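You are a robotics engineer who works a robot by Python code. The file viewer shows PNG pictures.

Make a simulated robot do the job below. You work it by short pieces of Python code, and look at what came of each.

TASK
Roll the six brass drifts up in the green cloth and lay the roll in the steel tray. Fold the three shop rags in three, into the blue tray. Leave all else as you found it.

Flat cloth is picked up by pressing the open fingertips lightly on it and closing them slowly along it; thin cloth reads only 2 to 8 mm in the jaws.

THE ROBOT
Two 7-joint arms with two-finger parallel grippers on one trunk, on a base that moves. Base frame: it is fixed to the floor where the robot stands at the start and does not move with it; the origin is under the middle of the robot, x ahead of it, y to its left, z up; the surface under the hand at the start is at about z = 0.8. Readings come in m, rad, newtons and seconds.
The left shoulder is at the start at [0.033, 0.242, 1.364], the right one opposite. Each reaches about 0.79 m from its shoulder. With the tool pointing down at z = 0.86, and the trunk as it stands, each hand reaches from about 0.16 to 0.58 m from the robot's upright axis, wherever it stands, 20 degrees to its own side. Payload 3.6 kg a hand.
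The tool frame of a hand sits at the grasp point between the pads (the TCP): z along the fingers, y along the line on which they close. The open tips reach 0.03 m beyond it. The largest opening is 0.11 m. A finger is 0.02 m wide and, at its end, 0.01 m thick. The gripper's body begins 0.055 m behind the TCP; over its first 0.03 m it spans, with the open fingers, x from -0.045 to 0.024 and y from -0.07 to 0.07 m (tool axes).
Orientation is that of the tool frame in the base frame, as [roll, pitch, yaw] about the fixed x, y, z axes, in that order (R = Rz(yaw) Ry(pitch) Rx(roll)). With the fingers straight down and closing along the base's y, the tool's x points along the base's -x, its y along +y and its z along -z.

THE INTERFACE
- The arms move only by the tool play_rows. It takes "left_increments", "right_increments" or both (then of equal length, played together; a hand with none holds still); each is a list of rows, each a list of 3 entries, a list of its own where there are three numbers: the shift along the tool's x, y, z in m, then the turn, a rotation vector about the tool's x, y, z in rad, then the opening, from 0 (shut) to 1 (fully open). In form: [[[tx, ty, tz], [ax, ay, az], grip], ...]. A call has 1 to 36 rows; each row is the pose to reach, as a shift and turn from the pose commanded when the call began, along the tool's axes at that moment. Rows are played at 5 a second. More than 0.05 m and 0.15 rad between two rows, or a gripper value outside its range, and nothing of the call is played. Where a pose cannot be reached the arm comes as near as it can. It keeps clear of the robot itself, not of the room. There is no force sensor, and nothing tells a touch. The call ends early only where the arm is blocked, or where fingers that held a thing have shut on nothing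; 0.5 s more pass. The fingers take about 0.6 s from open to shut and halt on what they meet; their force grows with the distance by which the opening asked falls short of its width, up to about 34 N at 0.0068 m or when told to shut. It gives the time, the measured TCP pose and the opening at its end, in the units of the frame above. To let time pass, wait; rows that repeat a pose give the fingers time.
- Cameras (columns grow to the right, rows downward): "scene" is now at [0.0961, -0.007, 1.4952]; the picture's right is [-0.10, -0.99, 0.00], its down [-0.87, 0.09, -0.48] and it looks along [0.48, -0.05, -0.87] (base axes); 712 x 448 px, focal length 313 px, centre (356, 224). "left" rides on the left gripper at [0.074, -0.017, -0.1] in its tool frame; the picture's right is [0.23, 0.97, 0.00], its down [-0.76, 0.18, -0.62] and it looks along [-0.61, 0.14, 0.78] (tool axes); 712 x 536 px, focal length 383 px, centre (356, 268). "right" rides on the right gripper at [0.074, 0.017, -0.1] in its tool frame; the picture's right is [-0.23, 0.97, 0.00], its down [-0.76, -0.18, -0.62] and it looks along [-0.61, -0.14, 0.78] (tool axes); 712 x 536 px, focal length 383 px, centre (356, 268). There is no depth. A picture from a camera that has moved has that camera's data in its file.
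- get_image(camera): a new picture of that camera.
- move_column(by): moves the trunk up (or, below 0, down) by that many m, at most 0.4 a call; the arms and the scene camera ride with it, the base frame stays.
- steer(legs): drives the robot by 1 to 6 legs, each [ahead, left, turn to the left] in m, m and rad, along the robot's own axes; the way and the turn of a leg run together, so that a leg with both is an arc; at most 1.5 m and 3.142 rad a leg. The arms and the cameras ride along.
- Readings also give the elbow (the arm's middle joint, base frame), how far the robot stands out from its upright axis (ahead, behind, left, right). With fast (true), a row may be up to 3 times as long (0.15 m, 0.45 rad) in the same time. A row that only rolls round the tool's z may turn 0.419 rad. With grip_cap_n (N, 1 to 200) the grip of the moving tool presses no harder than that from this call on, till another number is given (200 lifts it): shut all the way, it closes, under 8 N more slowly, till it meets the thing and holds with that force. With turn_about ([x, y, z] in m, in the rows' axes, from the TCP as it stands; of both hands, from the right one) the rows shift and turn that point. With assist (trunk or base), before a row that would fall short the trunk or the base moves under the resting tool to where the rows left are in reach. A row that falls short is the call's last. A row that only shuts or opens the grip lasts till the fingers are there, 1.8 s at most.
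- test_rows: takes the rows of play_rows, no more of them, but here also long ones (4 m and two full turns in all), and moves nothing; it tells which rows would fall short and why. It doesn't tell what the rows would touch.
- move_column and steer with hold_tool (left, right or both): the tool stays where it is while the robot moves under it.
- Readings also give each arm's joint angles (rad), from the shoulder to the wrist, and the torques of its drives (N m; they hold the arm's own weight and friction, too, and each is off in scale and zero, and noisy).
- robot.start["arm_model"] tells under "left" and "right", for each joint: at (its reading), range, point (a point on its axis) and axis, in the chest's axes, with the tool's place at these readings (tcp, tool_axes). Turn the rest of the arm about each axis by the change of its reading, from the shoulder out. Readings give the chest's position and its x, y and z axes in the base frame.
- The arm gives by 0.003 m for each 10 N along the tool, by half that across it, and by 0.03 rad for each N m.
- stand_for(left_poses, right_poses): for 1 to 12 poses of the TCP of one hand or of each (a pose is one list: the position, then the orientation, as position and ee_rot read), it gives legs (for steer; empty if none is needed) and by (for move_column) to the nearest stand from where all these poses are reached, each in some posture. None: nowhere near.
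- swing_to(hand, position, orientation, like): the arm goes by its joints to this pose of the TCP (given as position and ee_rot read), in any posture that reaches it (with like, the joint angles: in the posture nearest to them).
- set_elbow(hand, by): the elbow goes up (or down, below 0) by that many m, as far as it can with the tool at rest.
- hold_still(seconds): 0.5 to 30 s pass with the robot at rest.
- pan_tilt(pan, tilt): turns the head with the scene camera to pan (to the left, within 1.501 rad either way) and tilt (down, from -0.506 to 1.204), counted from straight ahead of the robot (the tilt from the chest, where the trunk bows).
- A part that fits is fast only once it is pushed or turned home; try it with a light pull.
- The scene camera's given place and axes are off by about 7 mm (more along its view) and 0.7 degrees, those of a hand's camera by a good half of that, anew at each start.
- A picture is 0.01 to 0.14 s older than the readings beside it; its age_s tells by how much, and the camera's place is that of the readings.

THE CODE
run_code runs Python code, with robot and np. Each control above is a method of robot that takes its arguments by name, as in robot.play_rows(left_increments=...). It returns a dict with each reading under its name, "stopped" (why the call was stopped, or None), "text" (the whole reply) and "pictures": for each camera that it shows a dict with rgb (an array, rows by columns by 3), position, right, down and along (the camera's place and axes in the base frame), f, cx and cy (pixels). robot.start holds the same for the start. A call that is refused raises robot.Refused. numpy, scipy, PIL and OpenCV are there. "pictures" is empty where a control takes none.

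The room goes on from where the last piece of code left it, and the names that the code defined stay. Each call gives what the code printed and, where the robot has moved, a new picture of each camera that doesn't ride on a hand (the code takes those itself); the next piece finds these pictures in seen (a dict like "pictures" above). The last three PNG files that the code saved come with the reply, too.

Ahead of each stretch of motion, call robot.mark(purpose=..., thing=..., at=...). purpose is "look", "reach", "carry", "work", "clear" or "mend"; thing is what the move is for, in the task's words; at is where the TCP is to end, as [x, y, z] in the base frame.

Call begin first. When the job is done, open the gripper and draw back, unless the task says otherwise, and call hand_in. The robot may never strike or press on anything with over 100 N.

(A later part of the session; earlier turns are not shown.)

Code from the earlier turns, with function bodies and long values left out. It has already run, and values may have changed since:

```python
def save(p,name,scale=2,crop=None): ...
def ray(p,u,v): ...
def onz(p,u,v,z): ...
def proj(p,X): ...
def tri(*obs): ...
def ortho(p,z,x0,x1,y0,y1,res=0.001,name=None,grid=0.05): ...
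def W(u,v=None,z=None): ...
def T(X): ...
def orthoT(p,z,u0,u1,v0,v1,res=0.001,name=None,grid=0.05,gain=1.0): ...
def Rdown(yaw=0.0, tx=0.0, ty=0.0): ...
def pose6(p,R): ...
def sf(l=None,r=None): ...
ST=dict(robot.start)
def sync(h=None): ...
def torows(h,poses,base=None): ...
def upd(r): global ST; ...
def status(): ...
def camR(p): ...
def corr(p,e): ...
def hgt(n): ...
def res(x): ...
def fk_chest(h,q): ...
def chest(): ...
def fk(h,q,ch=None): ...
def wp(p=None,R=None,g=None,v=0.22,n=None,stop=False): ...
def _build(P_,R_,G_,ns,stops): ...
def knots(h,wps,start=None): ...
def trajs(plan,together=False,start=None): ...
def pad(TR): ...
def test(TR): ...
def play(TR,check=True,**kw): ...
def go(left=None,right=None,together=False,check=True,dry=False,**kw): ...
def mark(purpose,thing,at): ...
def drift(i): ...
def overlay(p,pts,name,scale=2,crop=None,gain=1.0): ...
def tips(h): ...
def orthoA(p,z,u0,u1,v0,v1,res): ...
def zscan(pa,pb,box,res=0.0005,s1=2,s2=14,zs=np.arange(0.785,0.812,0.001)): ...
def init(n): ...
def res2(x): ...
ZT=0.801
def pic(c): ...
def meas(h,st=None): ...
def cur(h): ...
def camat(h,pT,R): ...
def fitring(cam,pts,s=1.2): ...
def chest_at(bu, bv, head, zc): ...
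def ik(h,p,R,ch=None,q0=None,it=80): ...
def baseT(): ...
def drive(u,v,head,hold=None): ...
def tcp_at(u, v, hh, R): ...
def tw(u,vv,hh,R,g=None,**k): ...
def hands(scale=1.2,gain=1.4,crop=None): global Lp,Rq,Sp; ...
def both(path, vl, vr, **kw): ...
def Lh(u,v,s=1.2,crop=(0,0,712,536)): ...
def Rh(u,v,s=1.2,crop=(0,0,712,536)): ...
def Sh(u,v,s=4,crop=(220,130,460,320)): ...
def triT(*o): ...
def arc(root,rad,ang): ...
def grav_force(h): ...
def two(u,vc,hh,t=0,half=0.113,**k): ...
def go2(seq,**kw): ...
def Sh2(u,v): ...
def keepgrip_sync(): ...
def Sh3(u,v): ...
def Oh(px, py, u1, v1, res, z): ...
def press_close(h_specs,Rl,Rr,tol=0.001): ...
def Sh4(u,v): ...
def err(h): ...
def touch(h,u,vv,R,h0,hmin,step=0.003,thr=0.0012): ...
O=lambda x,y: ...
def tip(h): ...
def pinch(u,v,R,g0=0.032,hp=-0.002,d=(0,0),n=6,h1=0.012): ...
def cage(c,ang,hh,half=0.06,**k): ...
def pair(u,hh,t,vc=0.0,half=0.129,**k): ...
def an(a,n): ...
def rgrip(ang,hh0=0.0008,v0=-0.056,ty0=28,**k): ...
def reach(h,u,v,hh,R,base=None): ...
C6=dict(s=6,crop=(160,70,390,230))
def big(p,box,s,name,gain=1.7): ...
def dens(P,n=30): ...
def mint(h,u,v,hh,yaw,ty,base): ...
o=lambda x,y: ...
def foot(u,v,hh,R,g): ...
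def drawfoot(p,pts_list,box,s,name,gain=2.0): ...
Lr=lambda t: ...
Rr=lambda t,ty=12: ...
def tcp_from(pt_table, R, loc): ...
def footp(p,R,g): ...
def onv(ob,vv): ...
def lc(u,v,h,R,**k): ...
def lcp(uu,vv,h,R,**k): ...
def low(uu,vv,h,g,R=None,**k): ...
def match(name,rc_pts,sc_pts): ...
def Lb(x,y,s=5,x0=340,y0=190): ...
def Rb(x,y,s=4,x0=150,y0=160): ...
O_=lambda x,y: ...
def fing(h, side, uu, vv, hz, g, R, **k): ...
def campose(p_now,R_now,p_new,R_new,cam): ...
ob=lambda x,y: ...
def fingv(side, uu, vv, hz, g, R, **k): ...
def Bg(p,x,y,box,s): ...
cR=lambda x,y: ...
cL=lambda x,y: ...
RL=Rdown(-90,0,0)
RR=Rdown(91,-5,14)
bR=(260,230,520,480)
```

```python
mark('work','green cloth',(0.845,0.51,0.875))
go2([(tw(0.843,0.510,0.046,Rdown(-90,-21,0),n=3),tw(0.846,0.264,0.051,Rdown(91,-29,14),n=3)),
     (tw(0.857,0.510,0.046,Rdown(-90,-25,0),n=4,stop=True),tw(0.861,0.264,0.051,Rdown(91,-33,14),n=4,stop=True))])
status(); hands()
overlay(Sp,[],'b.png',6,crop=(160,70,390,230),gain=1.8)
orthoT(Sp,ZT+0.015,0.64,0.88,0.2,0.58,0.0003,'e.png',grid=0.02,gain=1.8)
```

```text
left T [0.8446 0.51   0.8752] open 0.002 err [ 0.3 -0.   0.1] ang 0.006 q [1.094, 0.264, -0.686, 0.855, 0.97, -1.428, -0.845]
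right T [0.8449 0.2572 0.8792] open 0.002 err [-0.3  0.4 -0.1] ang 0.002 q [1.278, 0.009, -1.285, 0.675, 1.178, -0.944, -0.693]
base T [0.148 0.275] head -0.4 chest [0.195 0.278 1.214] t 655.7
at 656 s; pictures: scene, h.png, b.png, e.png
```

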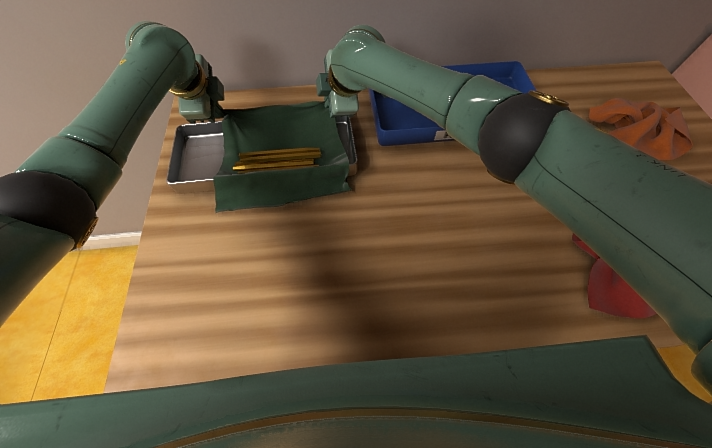

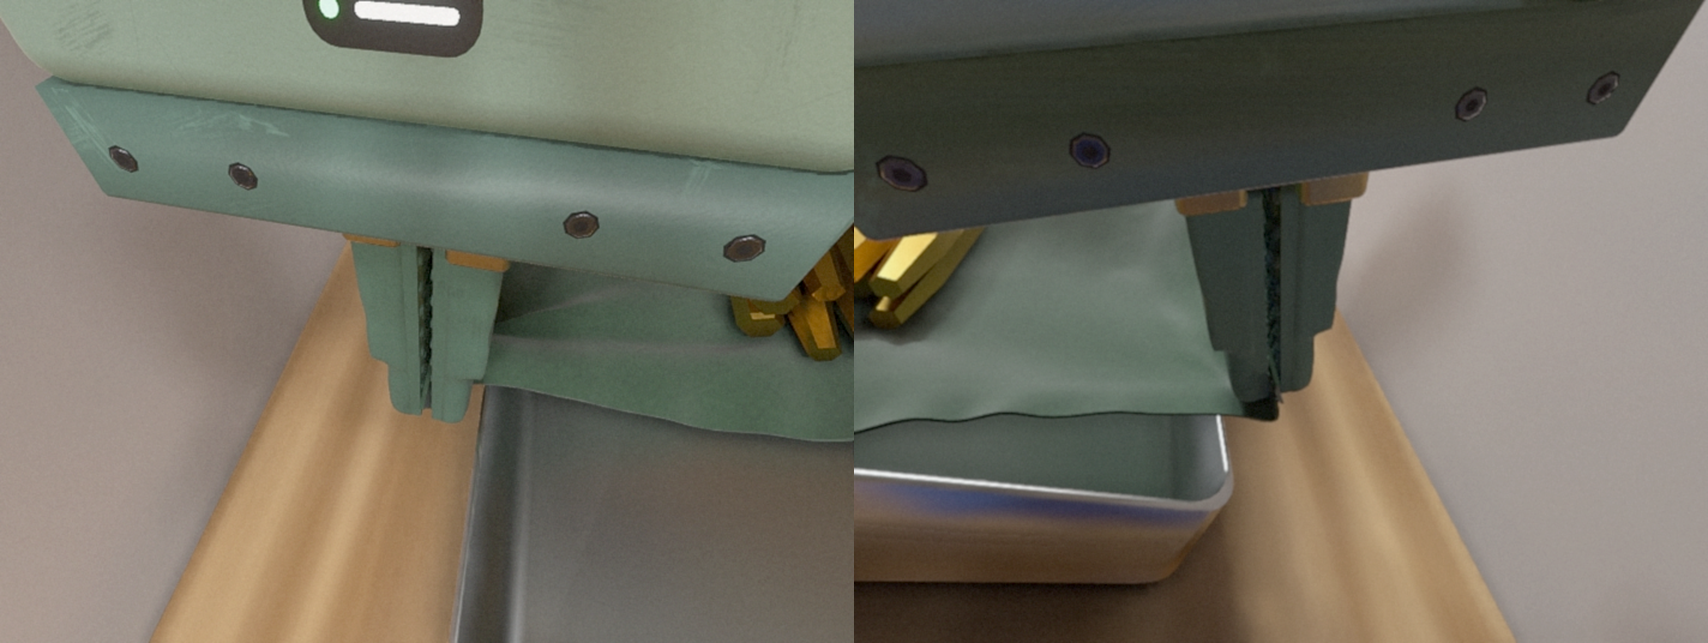

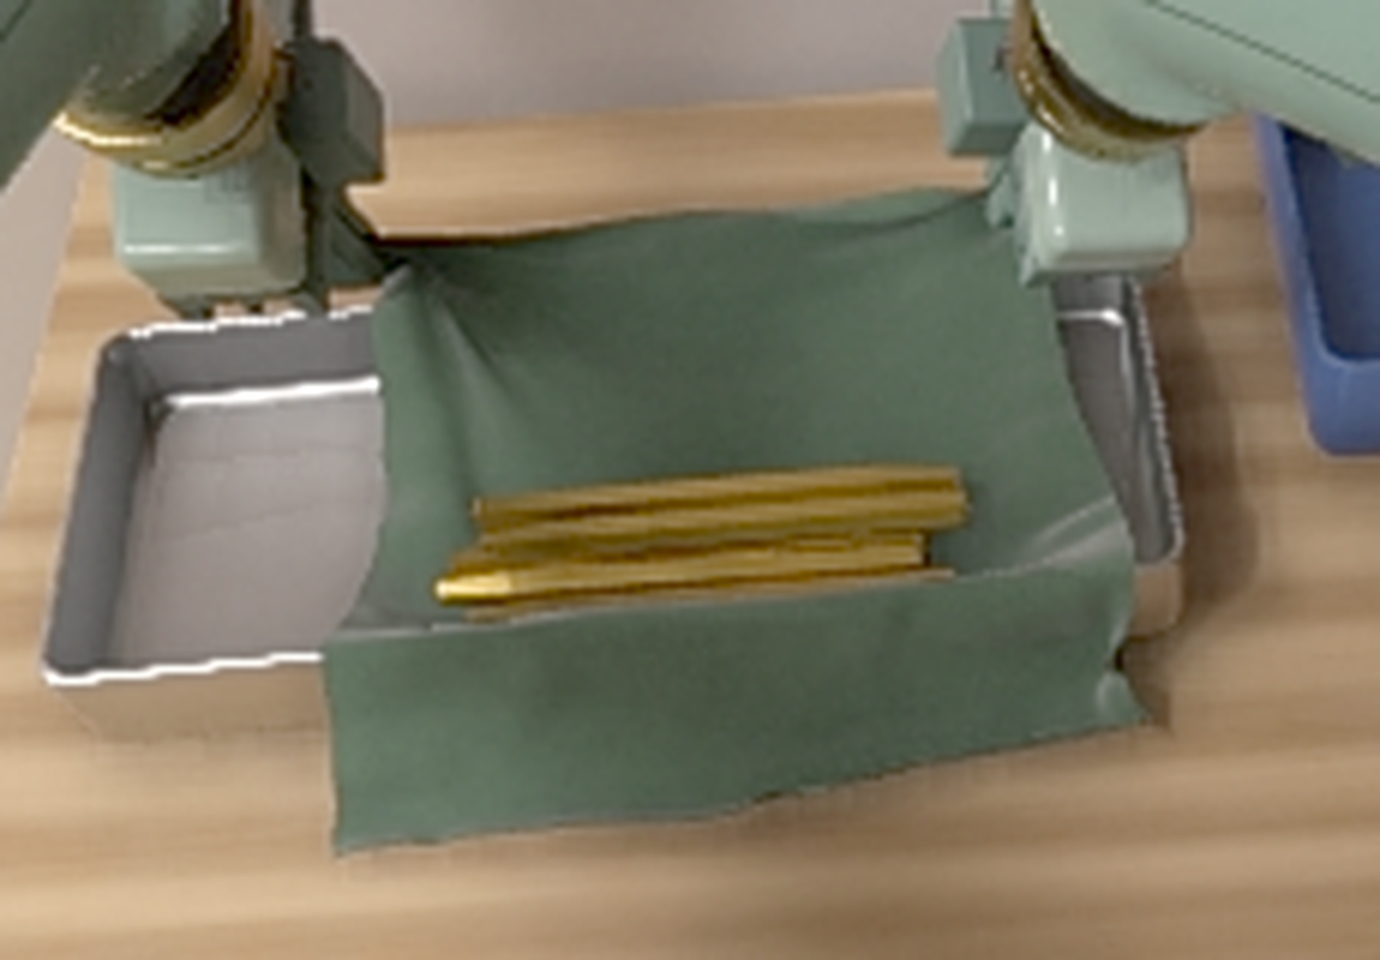

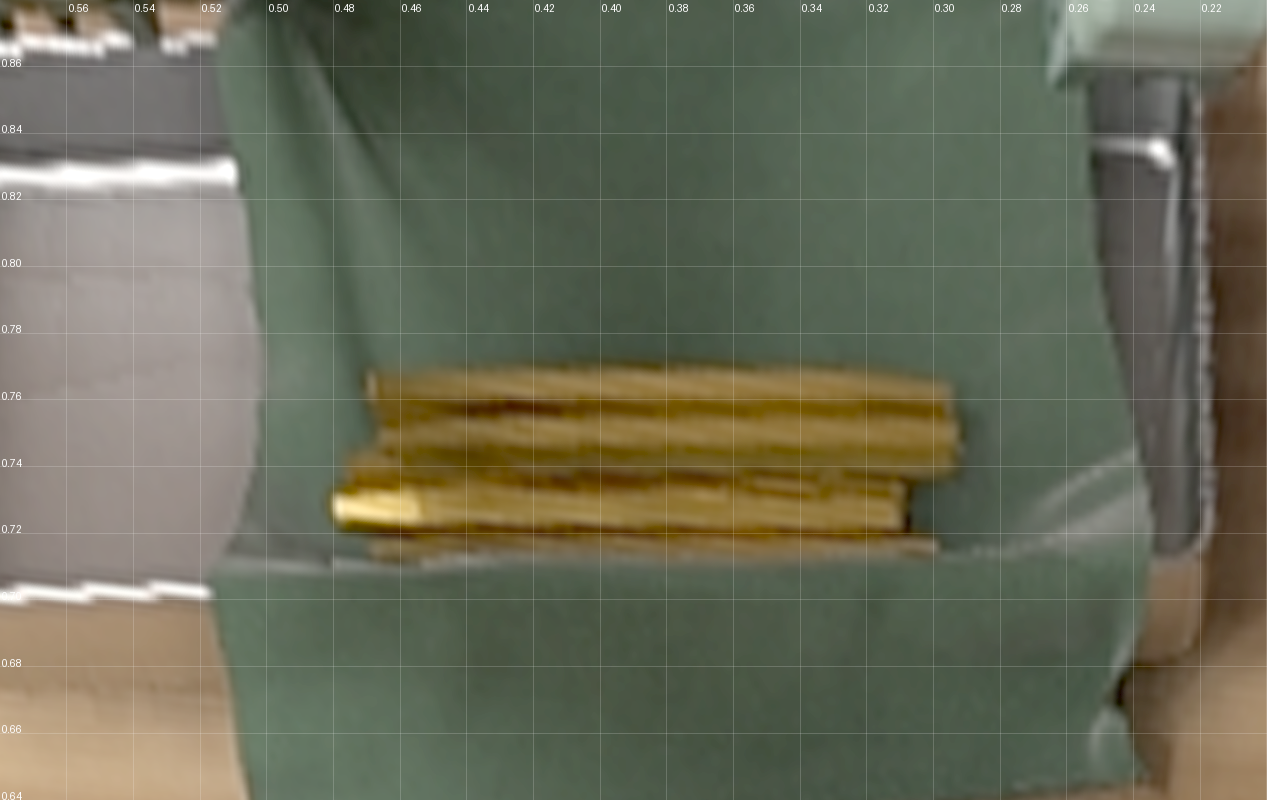

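```python
mark('work','green cloth',(0.855,0.51,0.875))
go2([(tw(0.870,0.510,0.047,Rdown(-90,-29,0),n=5,stop=True),tw(0.877,0.264,0.052,Rdown(91,-38,14),n=5,stop=True))])
status(); hands()
overlay(Sp,[],'b.png',6,crop=(160,70,390,230),gain=1.8)
orthoT(Sp,ZT+0.015,0.64,0.88,0.2,0.58,0.0003,'e.png',grid=0.02,gain=1.8)
```

```text
left T [0.8554 0.5098 0.8746] open 0.002 err [-0.1 -0.2 -0.6] ang 0.006 q [1.091, 0.264, -0.702, 0.843, 0.913, -1.326, -0.866]
right T [0.8588 0.2569 0.879 ] open 0.002 err [-0.3  0.2  0.3] ang 0.003 q [1.274, -0.01, -1.302, 0.623, 1.096, -0.822, -0.723]
base T [0.148 0.275] head -0.4 chest [0.195 0.278 1.214] t 657.3
at 657 s; pictures: scene, h.png, b.png, e.png
```

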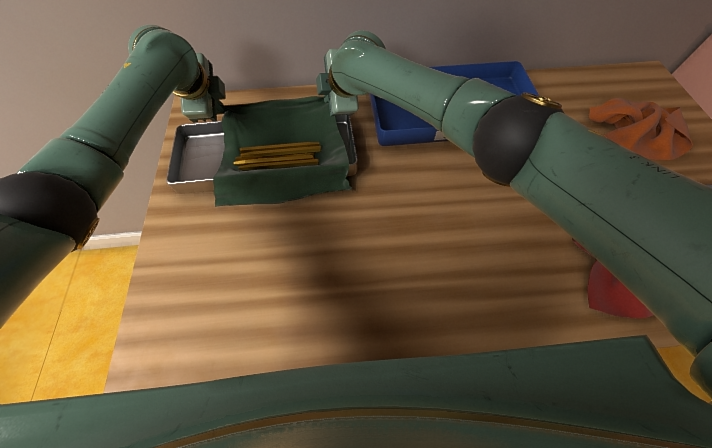

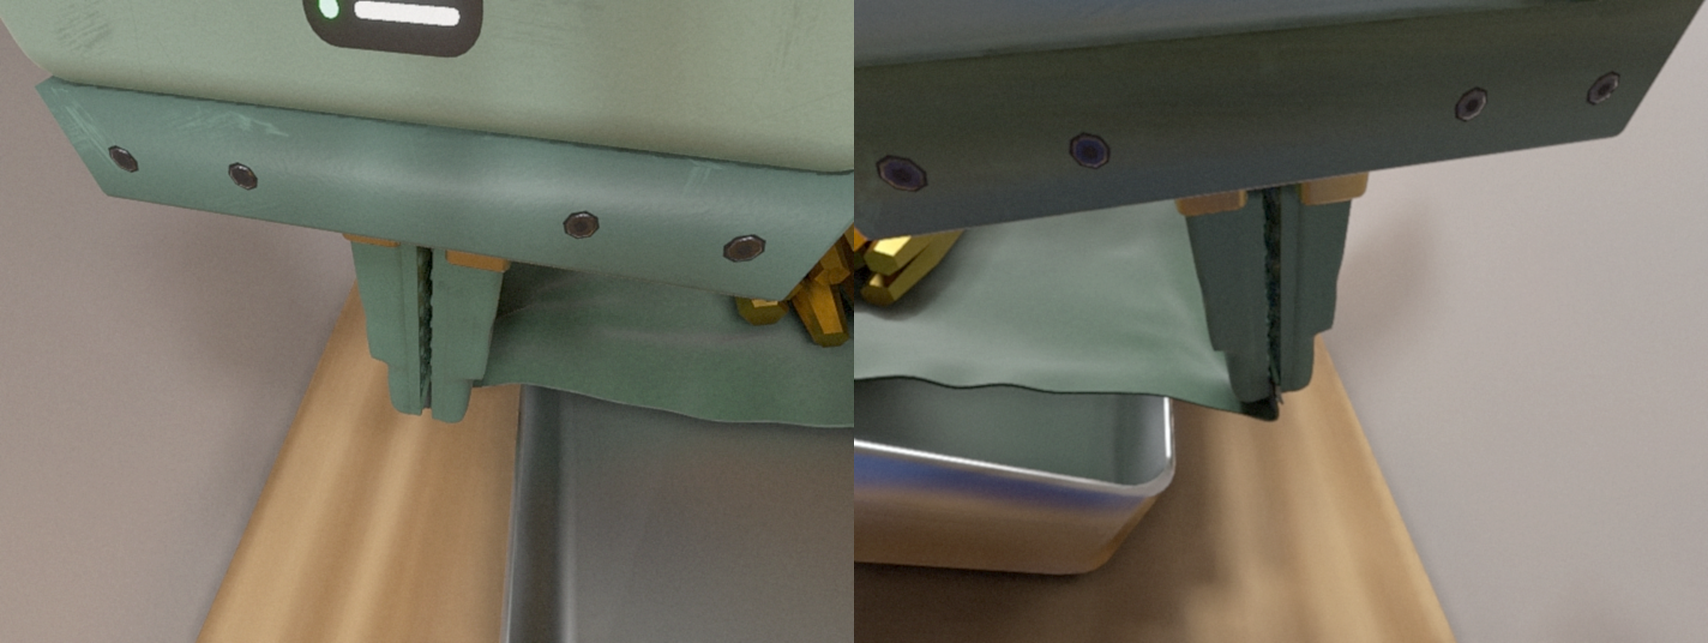

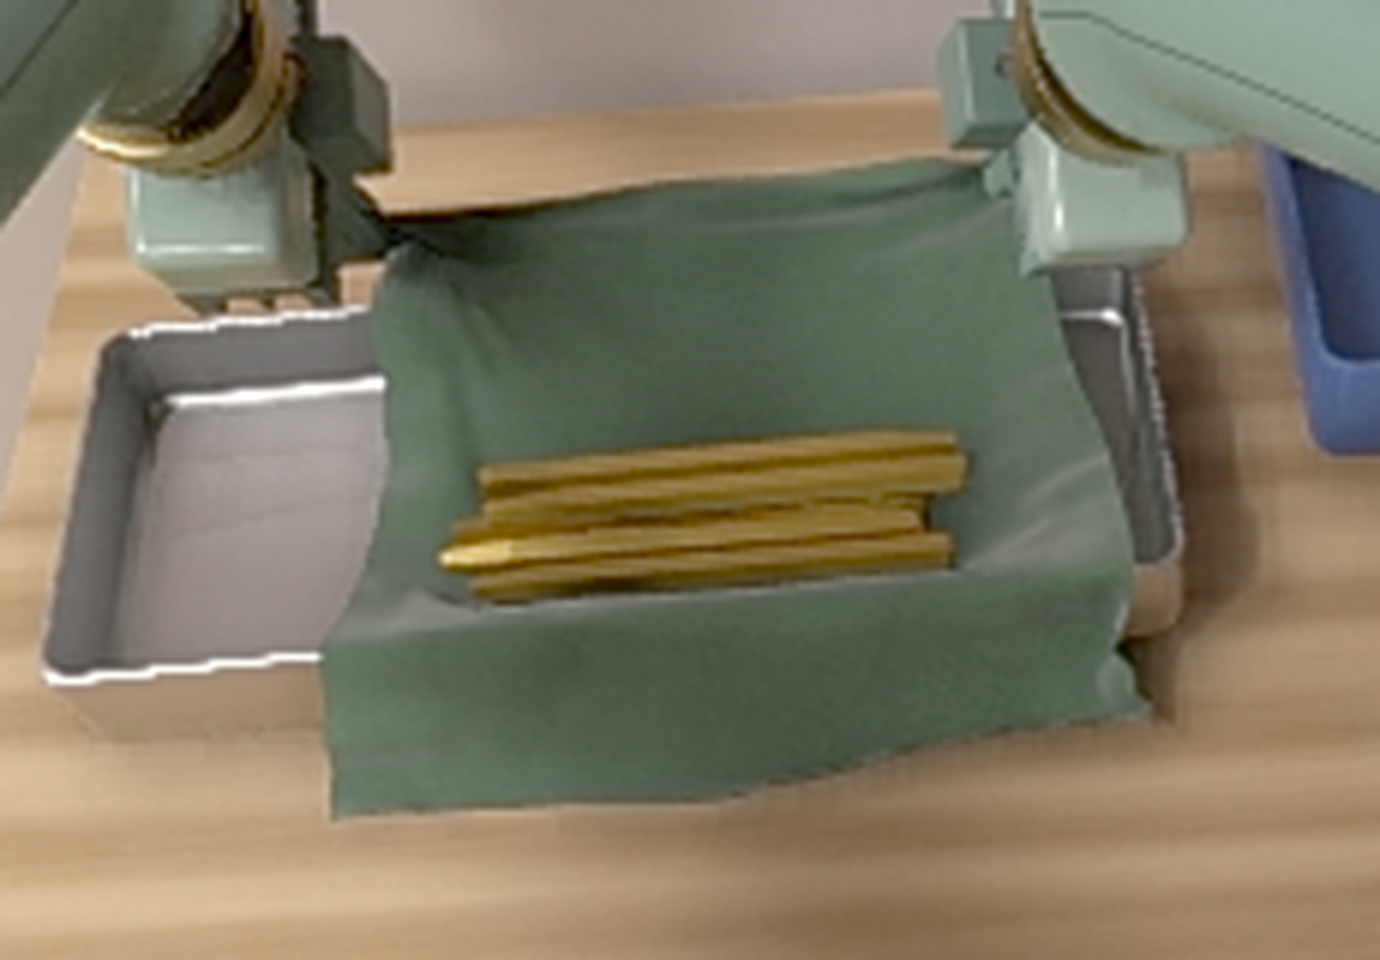

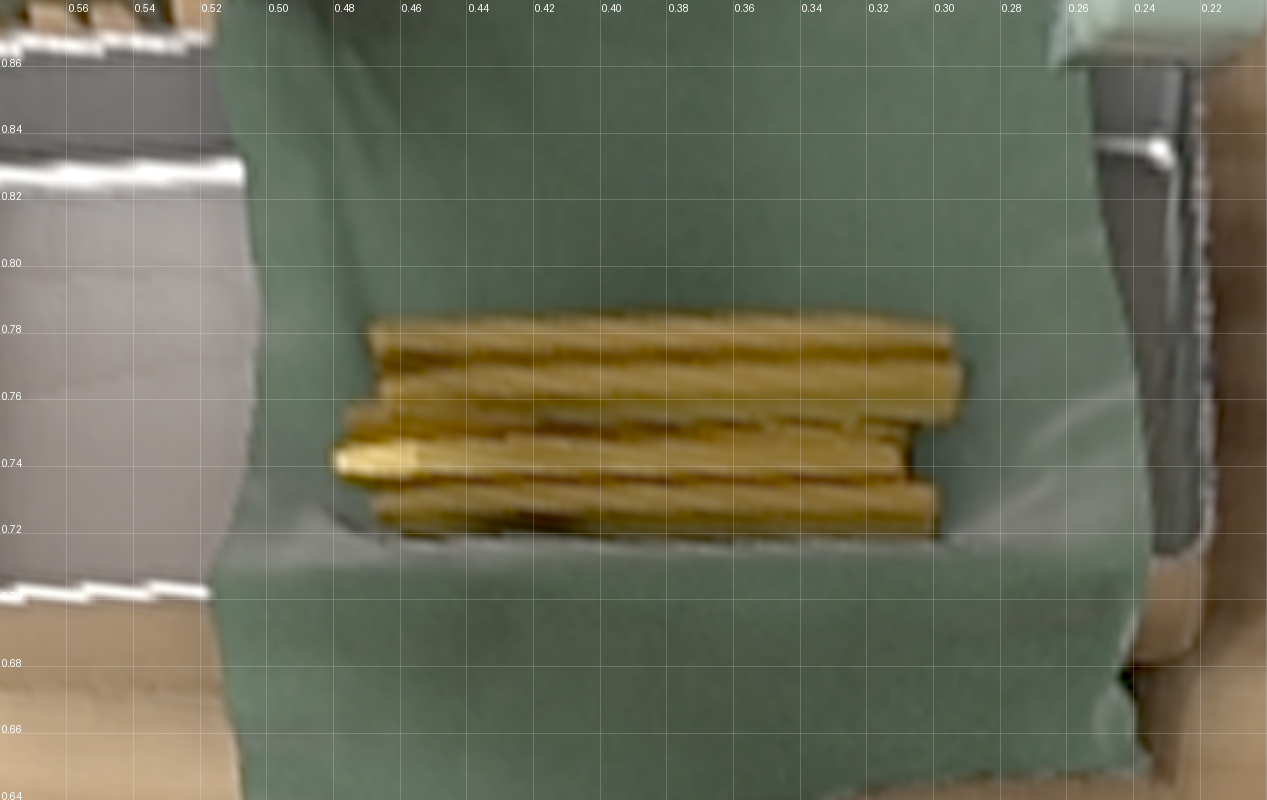

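```python
mark('work','green cloth',(0.713,0.51,0.845))
go2([(tw(0.83,0.510,0.080,Rdown(-90,-19,0),v=0.1),tw(0.833,0.264,0.084,Rdown(91,-27,14),v=0.1)),
     (tw(0.78,0.510,0.097,Rdown(-90,-7,0),v=0.1),tw(0.781,0.264,0.100,Rdown(91,-16,14),v=0.1)),
     (tw(0.735,0.510,0.085,Rdown(-90,0,0),v=0.1),tw(0.736,0.264,0.088,Rdown(91,-6,14),v=0.1)),
     (tw(0.712,0.510,0.061,Rdown(-90,4,0),v=0.08),tw(0.714,0.264,0.063,Rdown(91,0,14),v=0.08)),
     (tw(0.711,0.510,0.034,Rdown(-90,6,0),v=0.06),tw(0.715,0.264,0.035,Rdown(91,3,14),v=0.06)),
     (tw(0.713,0.510,0.013,Rdown(-90,6,0),v=0.05,stop=True),tw(0.717,0.264,0.013,Rdown(91,3,14),v=0.05,stop=True))])
status(); hands()
overlay(Sp,[],'b.png',6,crop=(160,70,390,230),gain=1.8)
```

```text
left T [0.7165 0.5097 0.8445] open 0.002 err [ 0.3 -0.3 -0.3] ang 0.001 q [0.96, 0.302, -0.613, 1.061, 1.471, -2.238, -0.419]
right T [0.7184 0.257  0.8472] open 0.002 err [-0.2  0.3  0.7] ang 0.002 q [1.227, 0.079, -1.251, 0.852, 1.738, -1.597, -0.422]
base T [0.148 0.275] head -0.4 chest [0.196 0.278 1.213] t 661.1
at 661 s; pictures: scene, h.png, b.png
```

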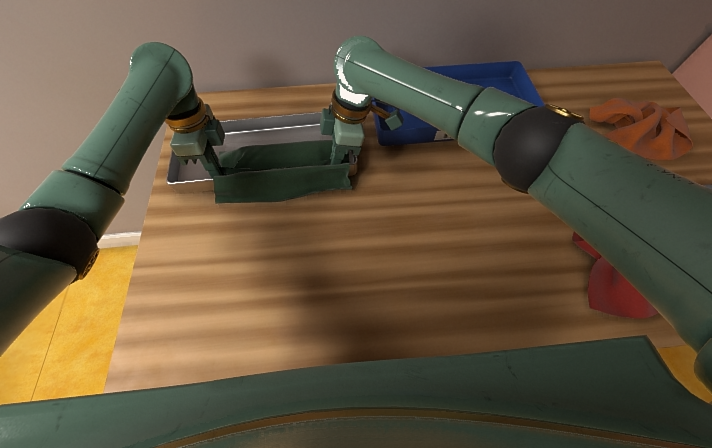

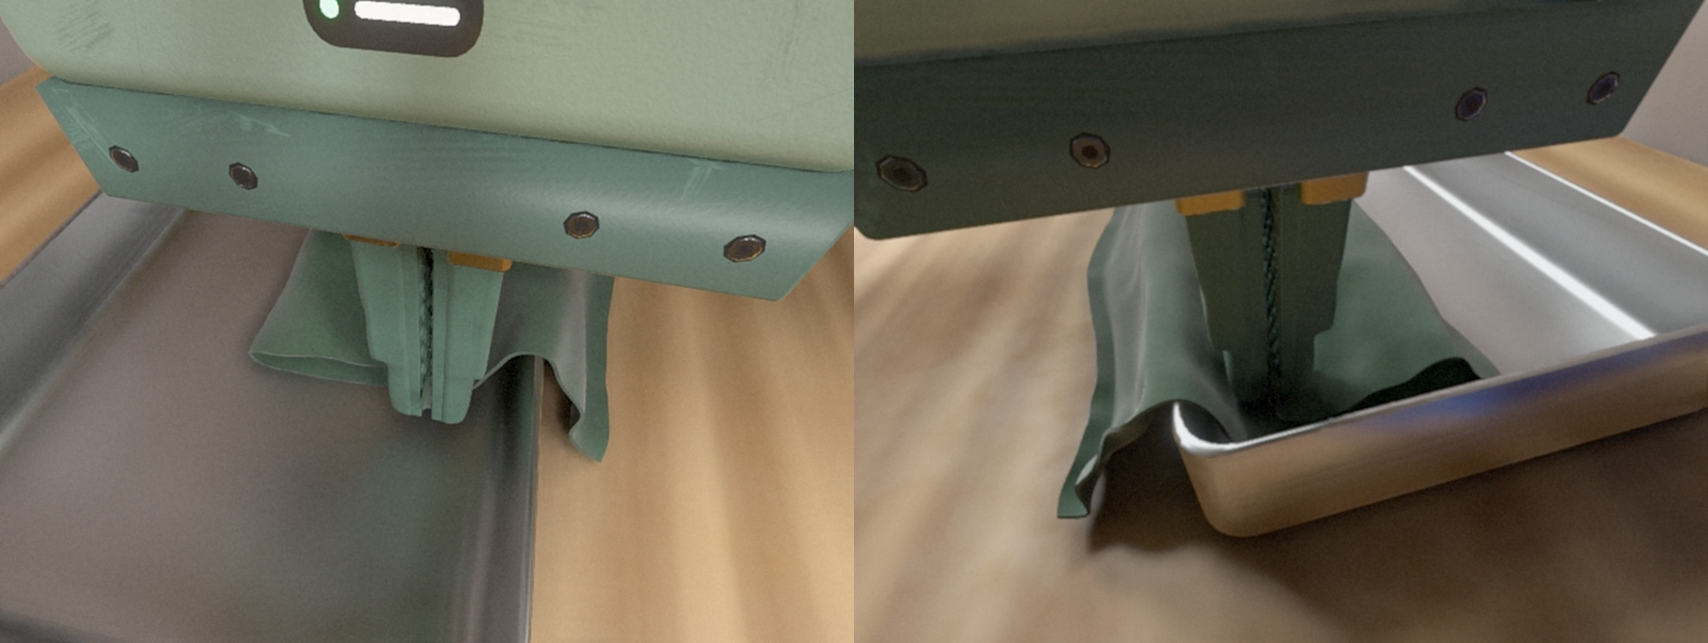

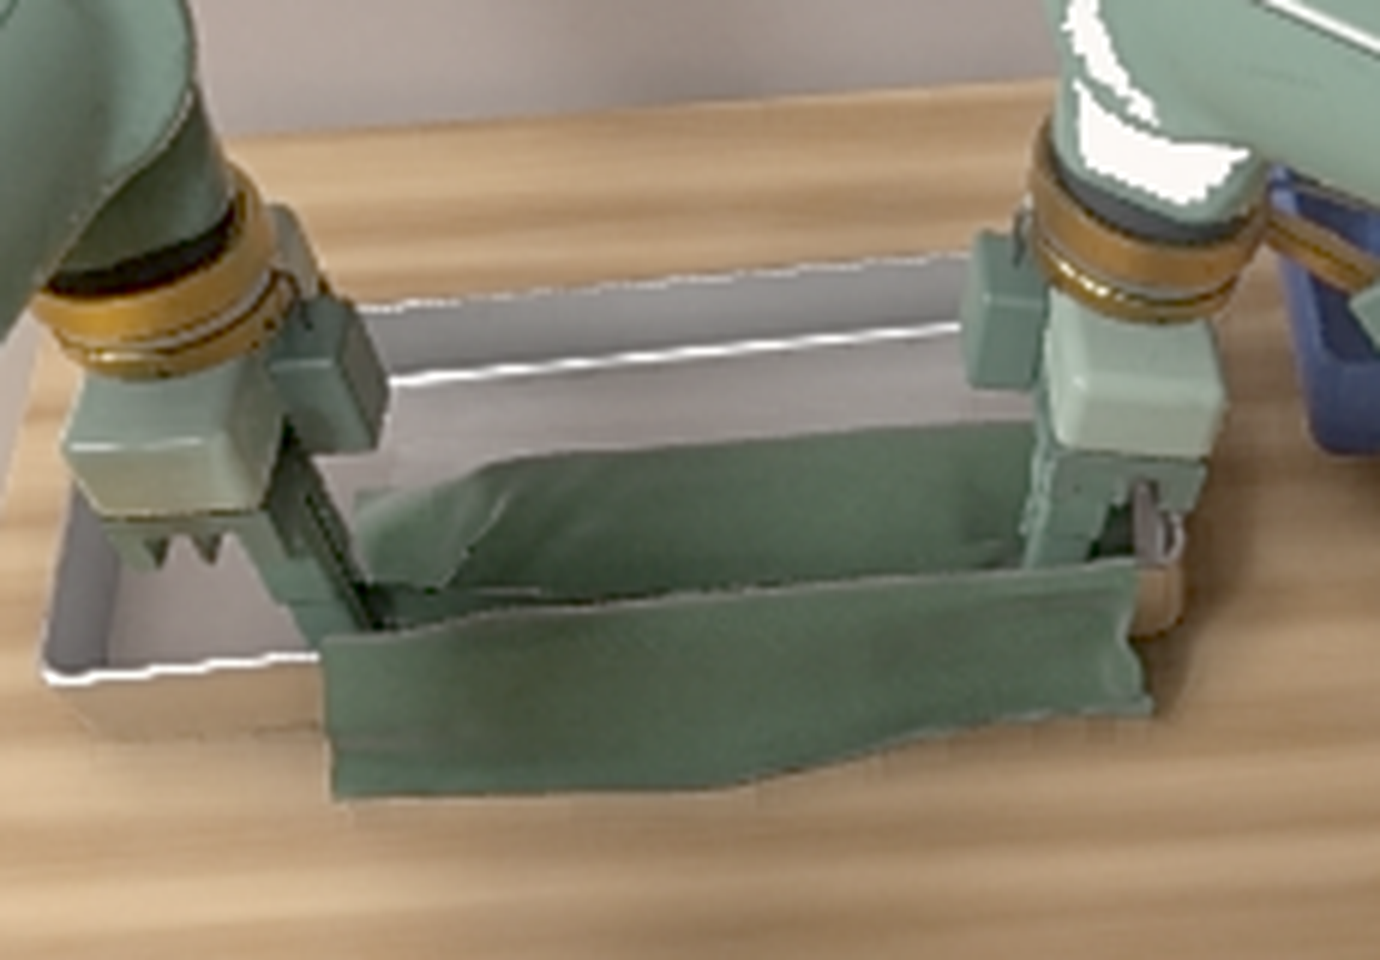

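```python
mark('reach','green cloth',(0.645,0.50,0.885))
RL6=Rdown(-90,6,0); RR3=Rdown(91,3,14)
go2([(tw(0.719,0.510,0.0135,RL6,g=0.018,n=2),tw(0.723,0.264,0.0135,RR3,g=0.018,n=2)),
     (tw(0.719,0.516,0.03,RL6,n=2),tw(0.723,0.259,0.03,RR3,n=2)),
     (tw(0.712,0.518,0.062,Rdown(-90,3,0),v=0.12),tw(0.716,0.252,0.062,RR3,v=0.12)),
     (tw(0.645,0.502,0.055,Rdown(-90,-3,0),g=0.028,v=0.15,stop=True),tw(0.652,0.246,0.055,Rdown(91,-3,8),g=0.028,v=0.15,stop=True))])
status(); hands()
overlay(Sp,[],'b.png',6,crop=(160,70,390,230),gain=1.8)
```

```text
left T [0.6436 0.502  0.8866] open 0.0281 err [ 0.2 -0.  -0.3] ang 0.002 q [0.744, 0.51, -0.607, 1.716, 1.665, -2.416, -0.01]
right T [0.6505 0.2412 0.8881] open 0.0285 err [ 0.  -0.6  0.1] ang 0.003 q [1.255, 0.325, -1.384, 1.494, 1.686, -1.709, 0.049]
base T [0.148 0.275] head -0.4 chest [0.195 0.278 1.214] t 663.4
at 663 s; pictures: scene, h.png, b.png
```

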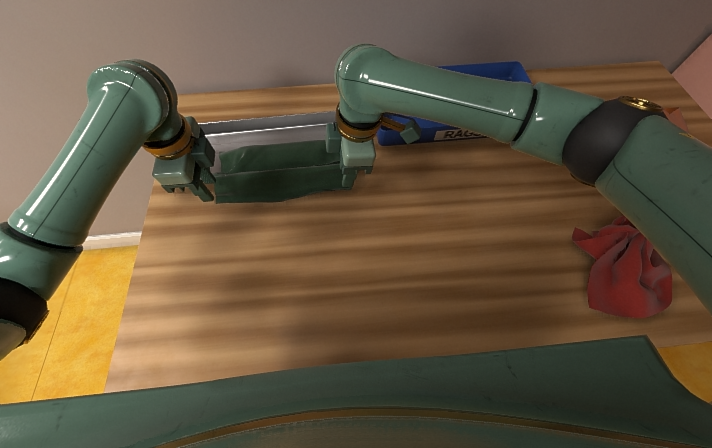

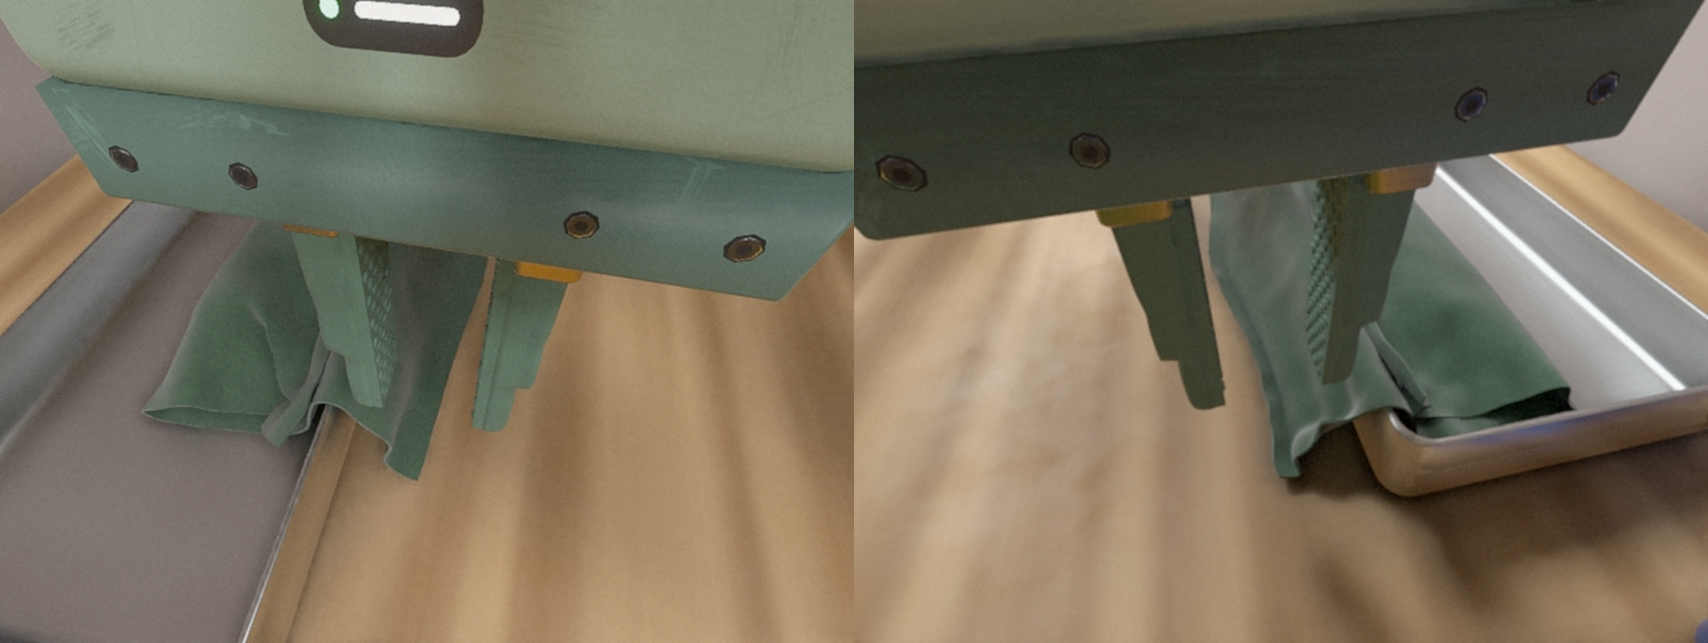

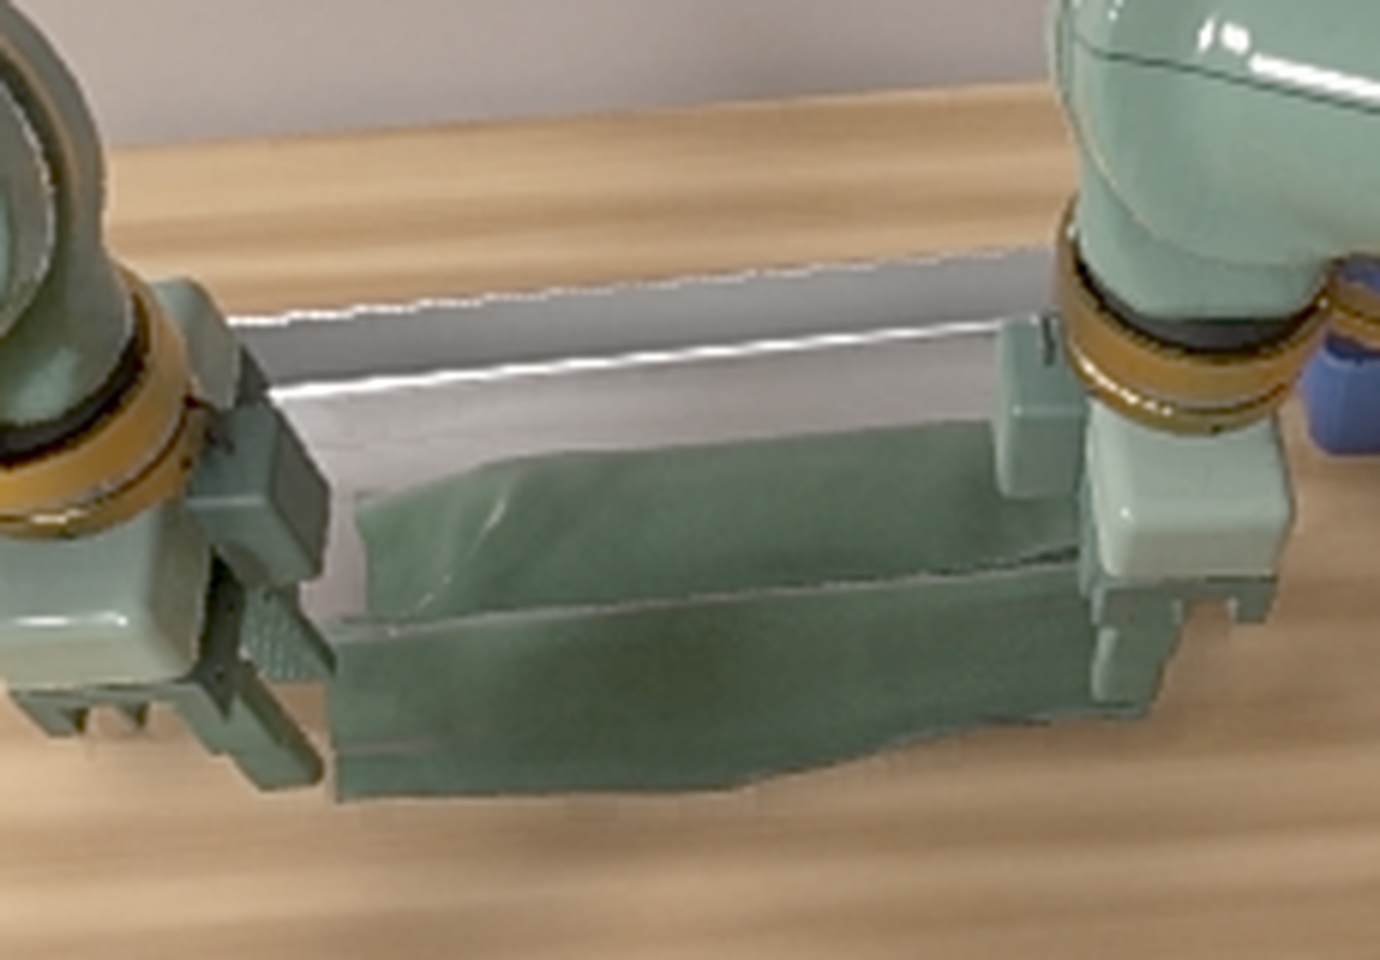

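```python
bR=(300,240,620,440); bL=(100,220,420,420)
big(Rq,bR,4.5,'c.png',gain=2.0)
big(Lp,bL,4.5,'d.png',gain=1.8)
print('tail L',triT(Lh(418,480),Sh(335,800,**C6)))
print('tail L2',triT(Lh(385,460),Sh(330,760,**C6)))
print('tail R',triT(Rh(1277,476),Sh(1145,715,**C6)))
print('flap L',triT(Lh(278,448),Sh(335,622,**C6)))
```

```text
tail L (array([6.525e-01, 5.133e-01, 3.000e-04]), [0.8, 0.2])
tail L2 (array([0.6648, 0.5122, 0.0089]), [1.9, 0.6])
tail R (array([0.6547, 0.2367, 0.0062]), [0.3, 0.1])
flap L (array([0.7137, 0.5152, 0.0132]), [6.3, 1.9])
at 663 s; pictures: c.png, d.png
```

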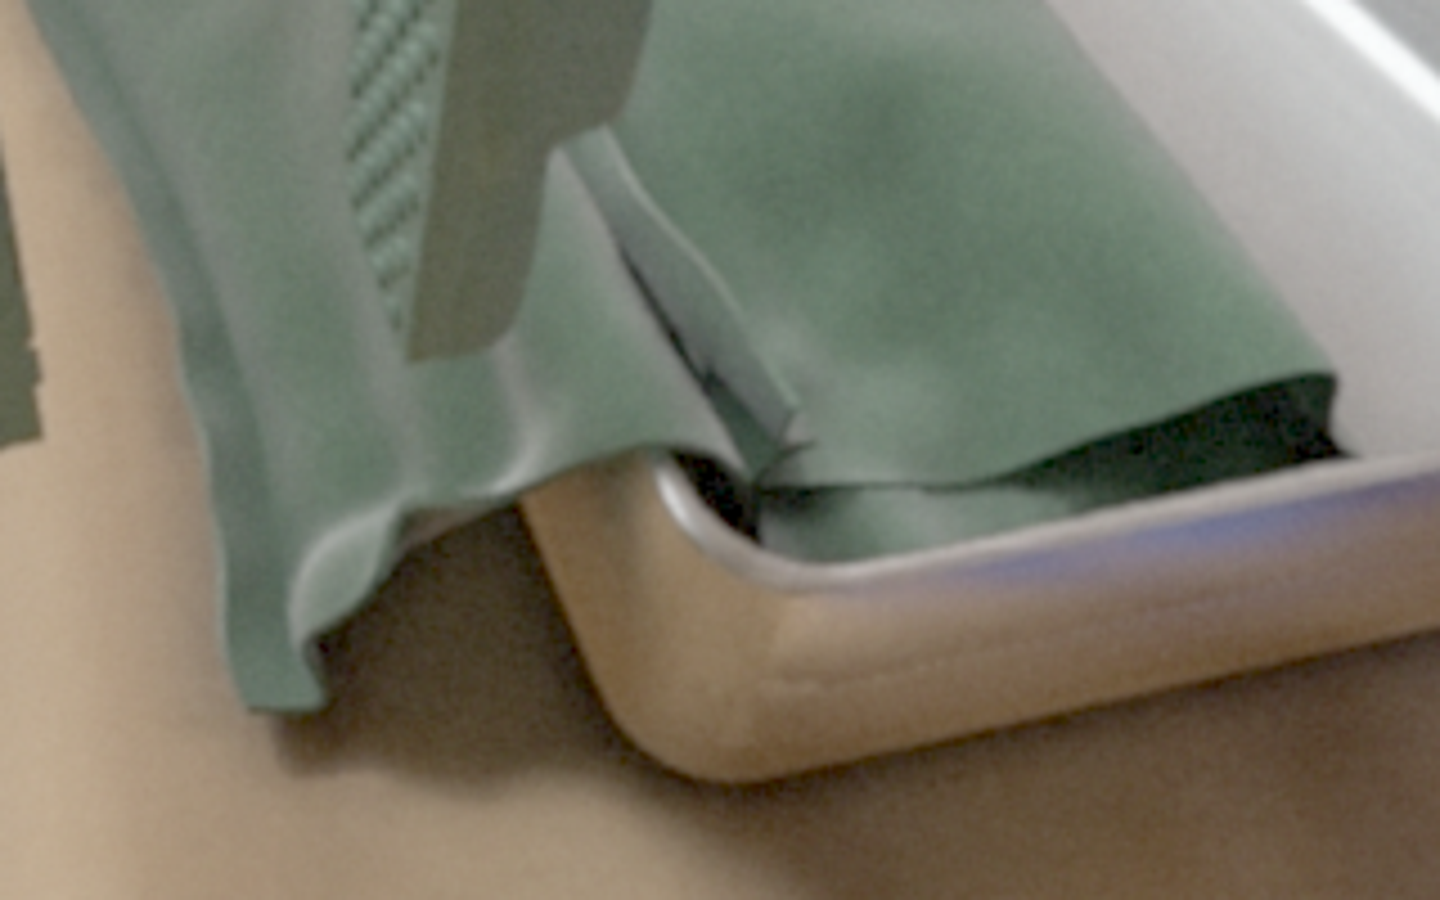

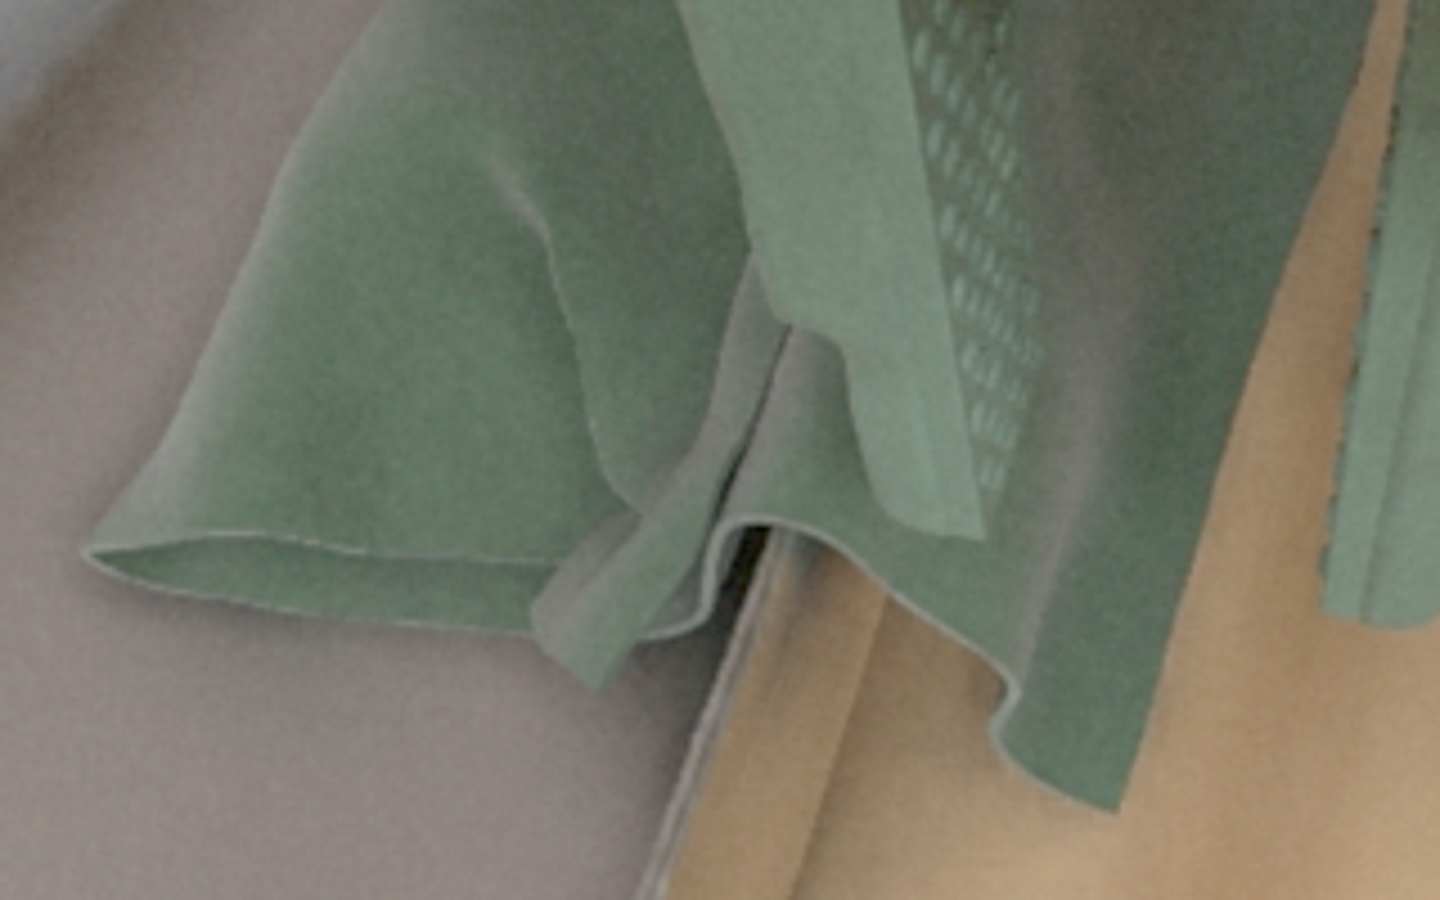

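```python
RL=Rdown(-90,-4,0); RR=Rdown(91,-4,0)
mark('reach','green cloth',(0.66,0.502,0.831))
def hemgrip(uf,v,R,g0=0.026):
    return [fing(0,+1,uf,v,0.022,g0,R,v=0.1),fing(0,+1,uf,v,0.0012,g0,R,n=4,stop=True),fing(0,+1,uf-0.001,v,-0.0008,0.004,R,n=6),fing(0,+1,uf-0.002,v,-0.0008,0.0,R,n=2,stop=True)]
go(hemgrip(0.665,0.502,RL),hemgrip(0.668,0.250,RR),together=True)
status(); hands()
overlay(Sp,[],'b.png',6,crop=(160,70,390,230),gain=1.8)
```

```text
left T [0.6605 0.5017 0.8319] open 0.0016 err [-0.4 -0.3  0.8] ang 0.004 q [0.677, 0.421, -0.56, 1.548, 1.372, -2.19, -0.288]
right T [0.663  0.2507 0.8328] open 0.0016 err [-1.   0.7  1.7] ang 0.003 q [1.216, 0.175, -1.461, 1.253, 1.569, -1.698, 0.016]
base T [0.148 0.275] head -0.4 chest [0.195 0.278 1.213] t 667.1
at 667 s; pictures: scene, h.png, b.png
```

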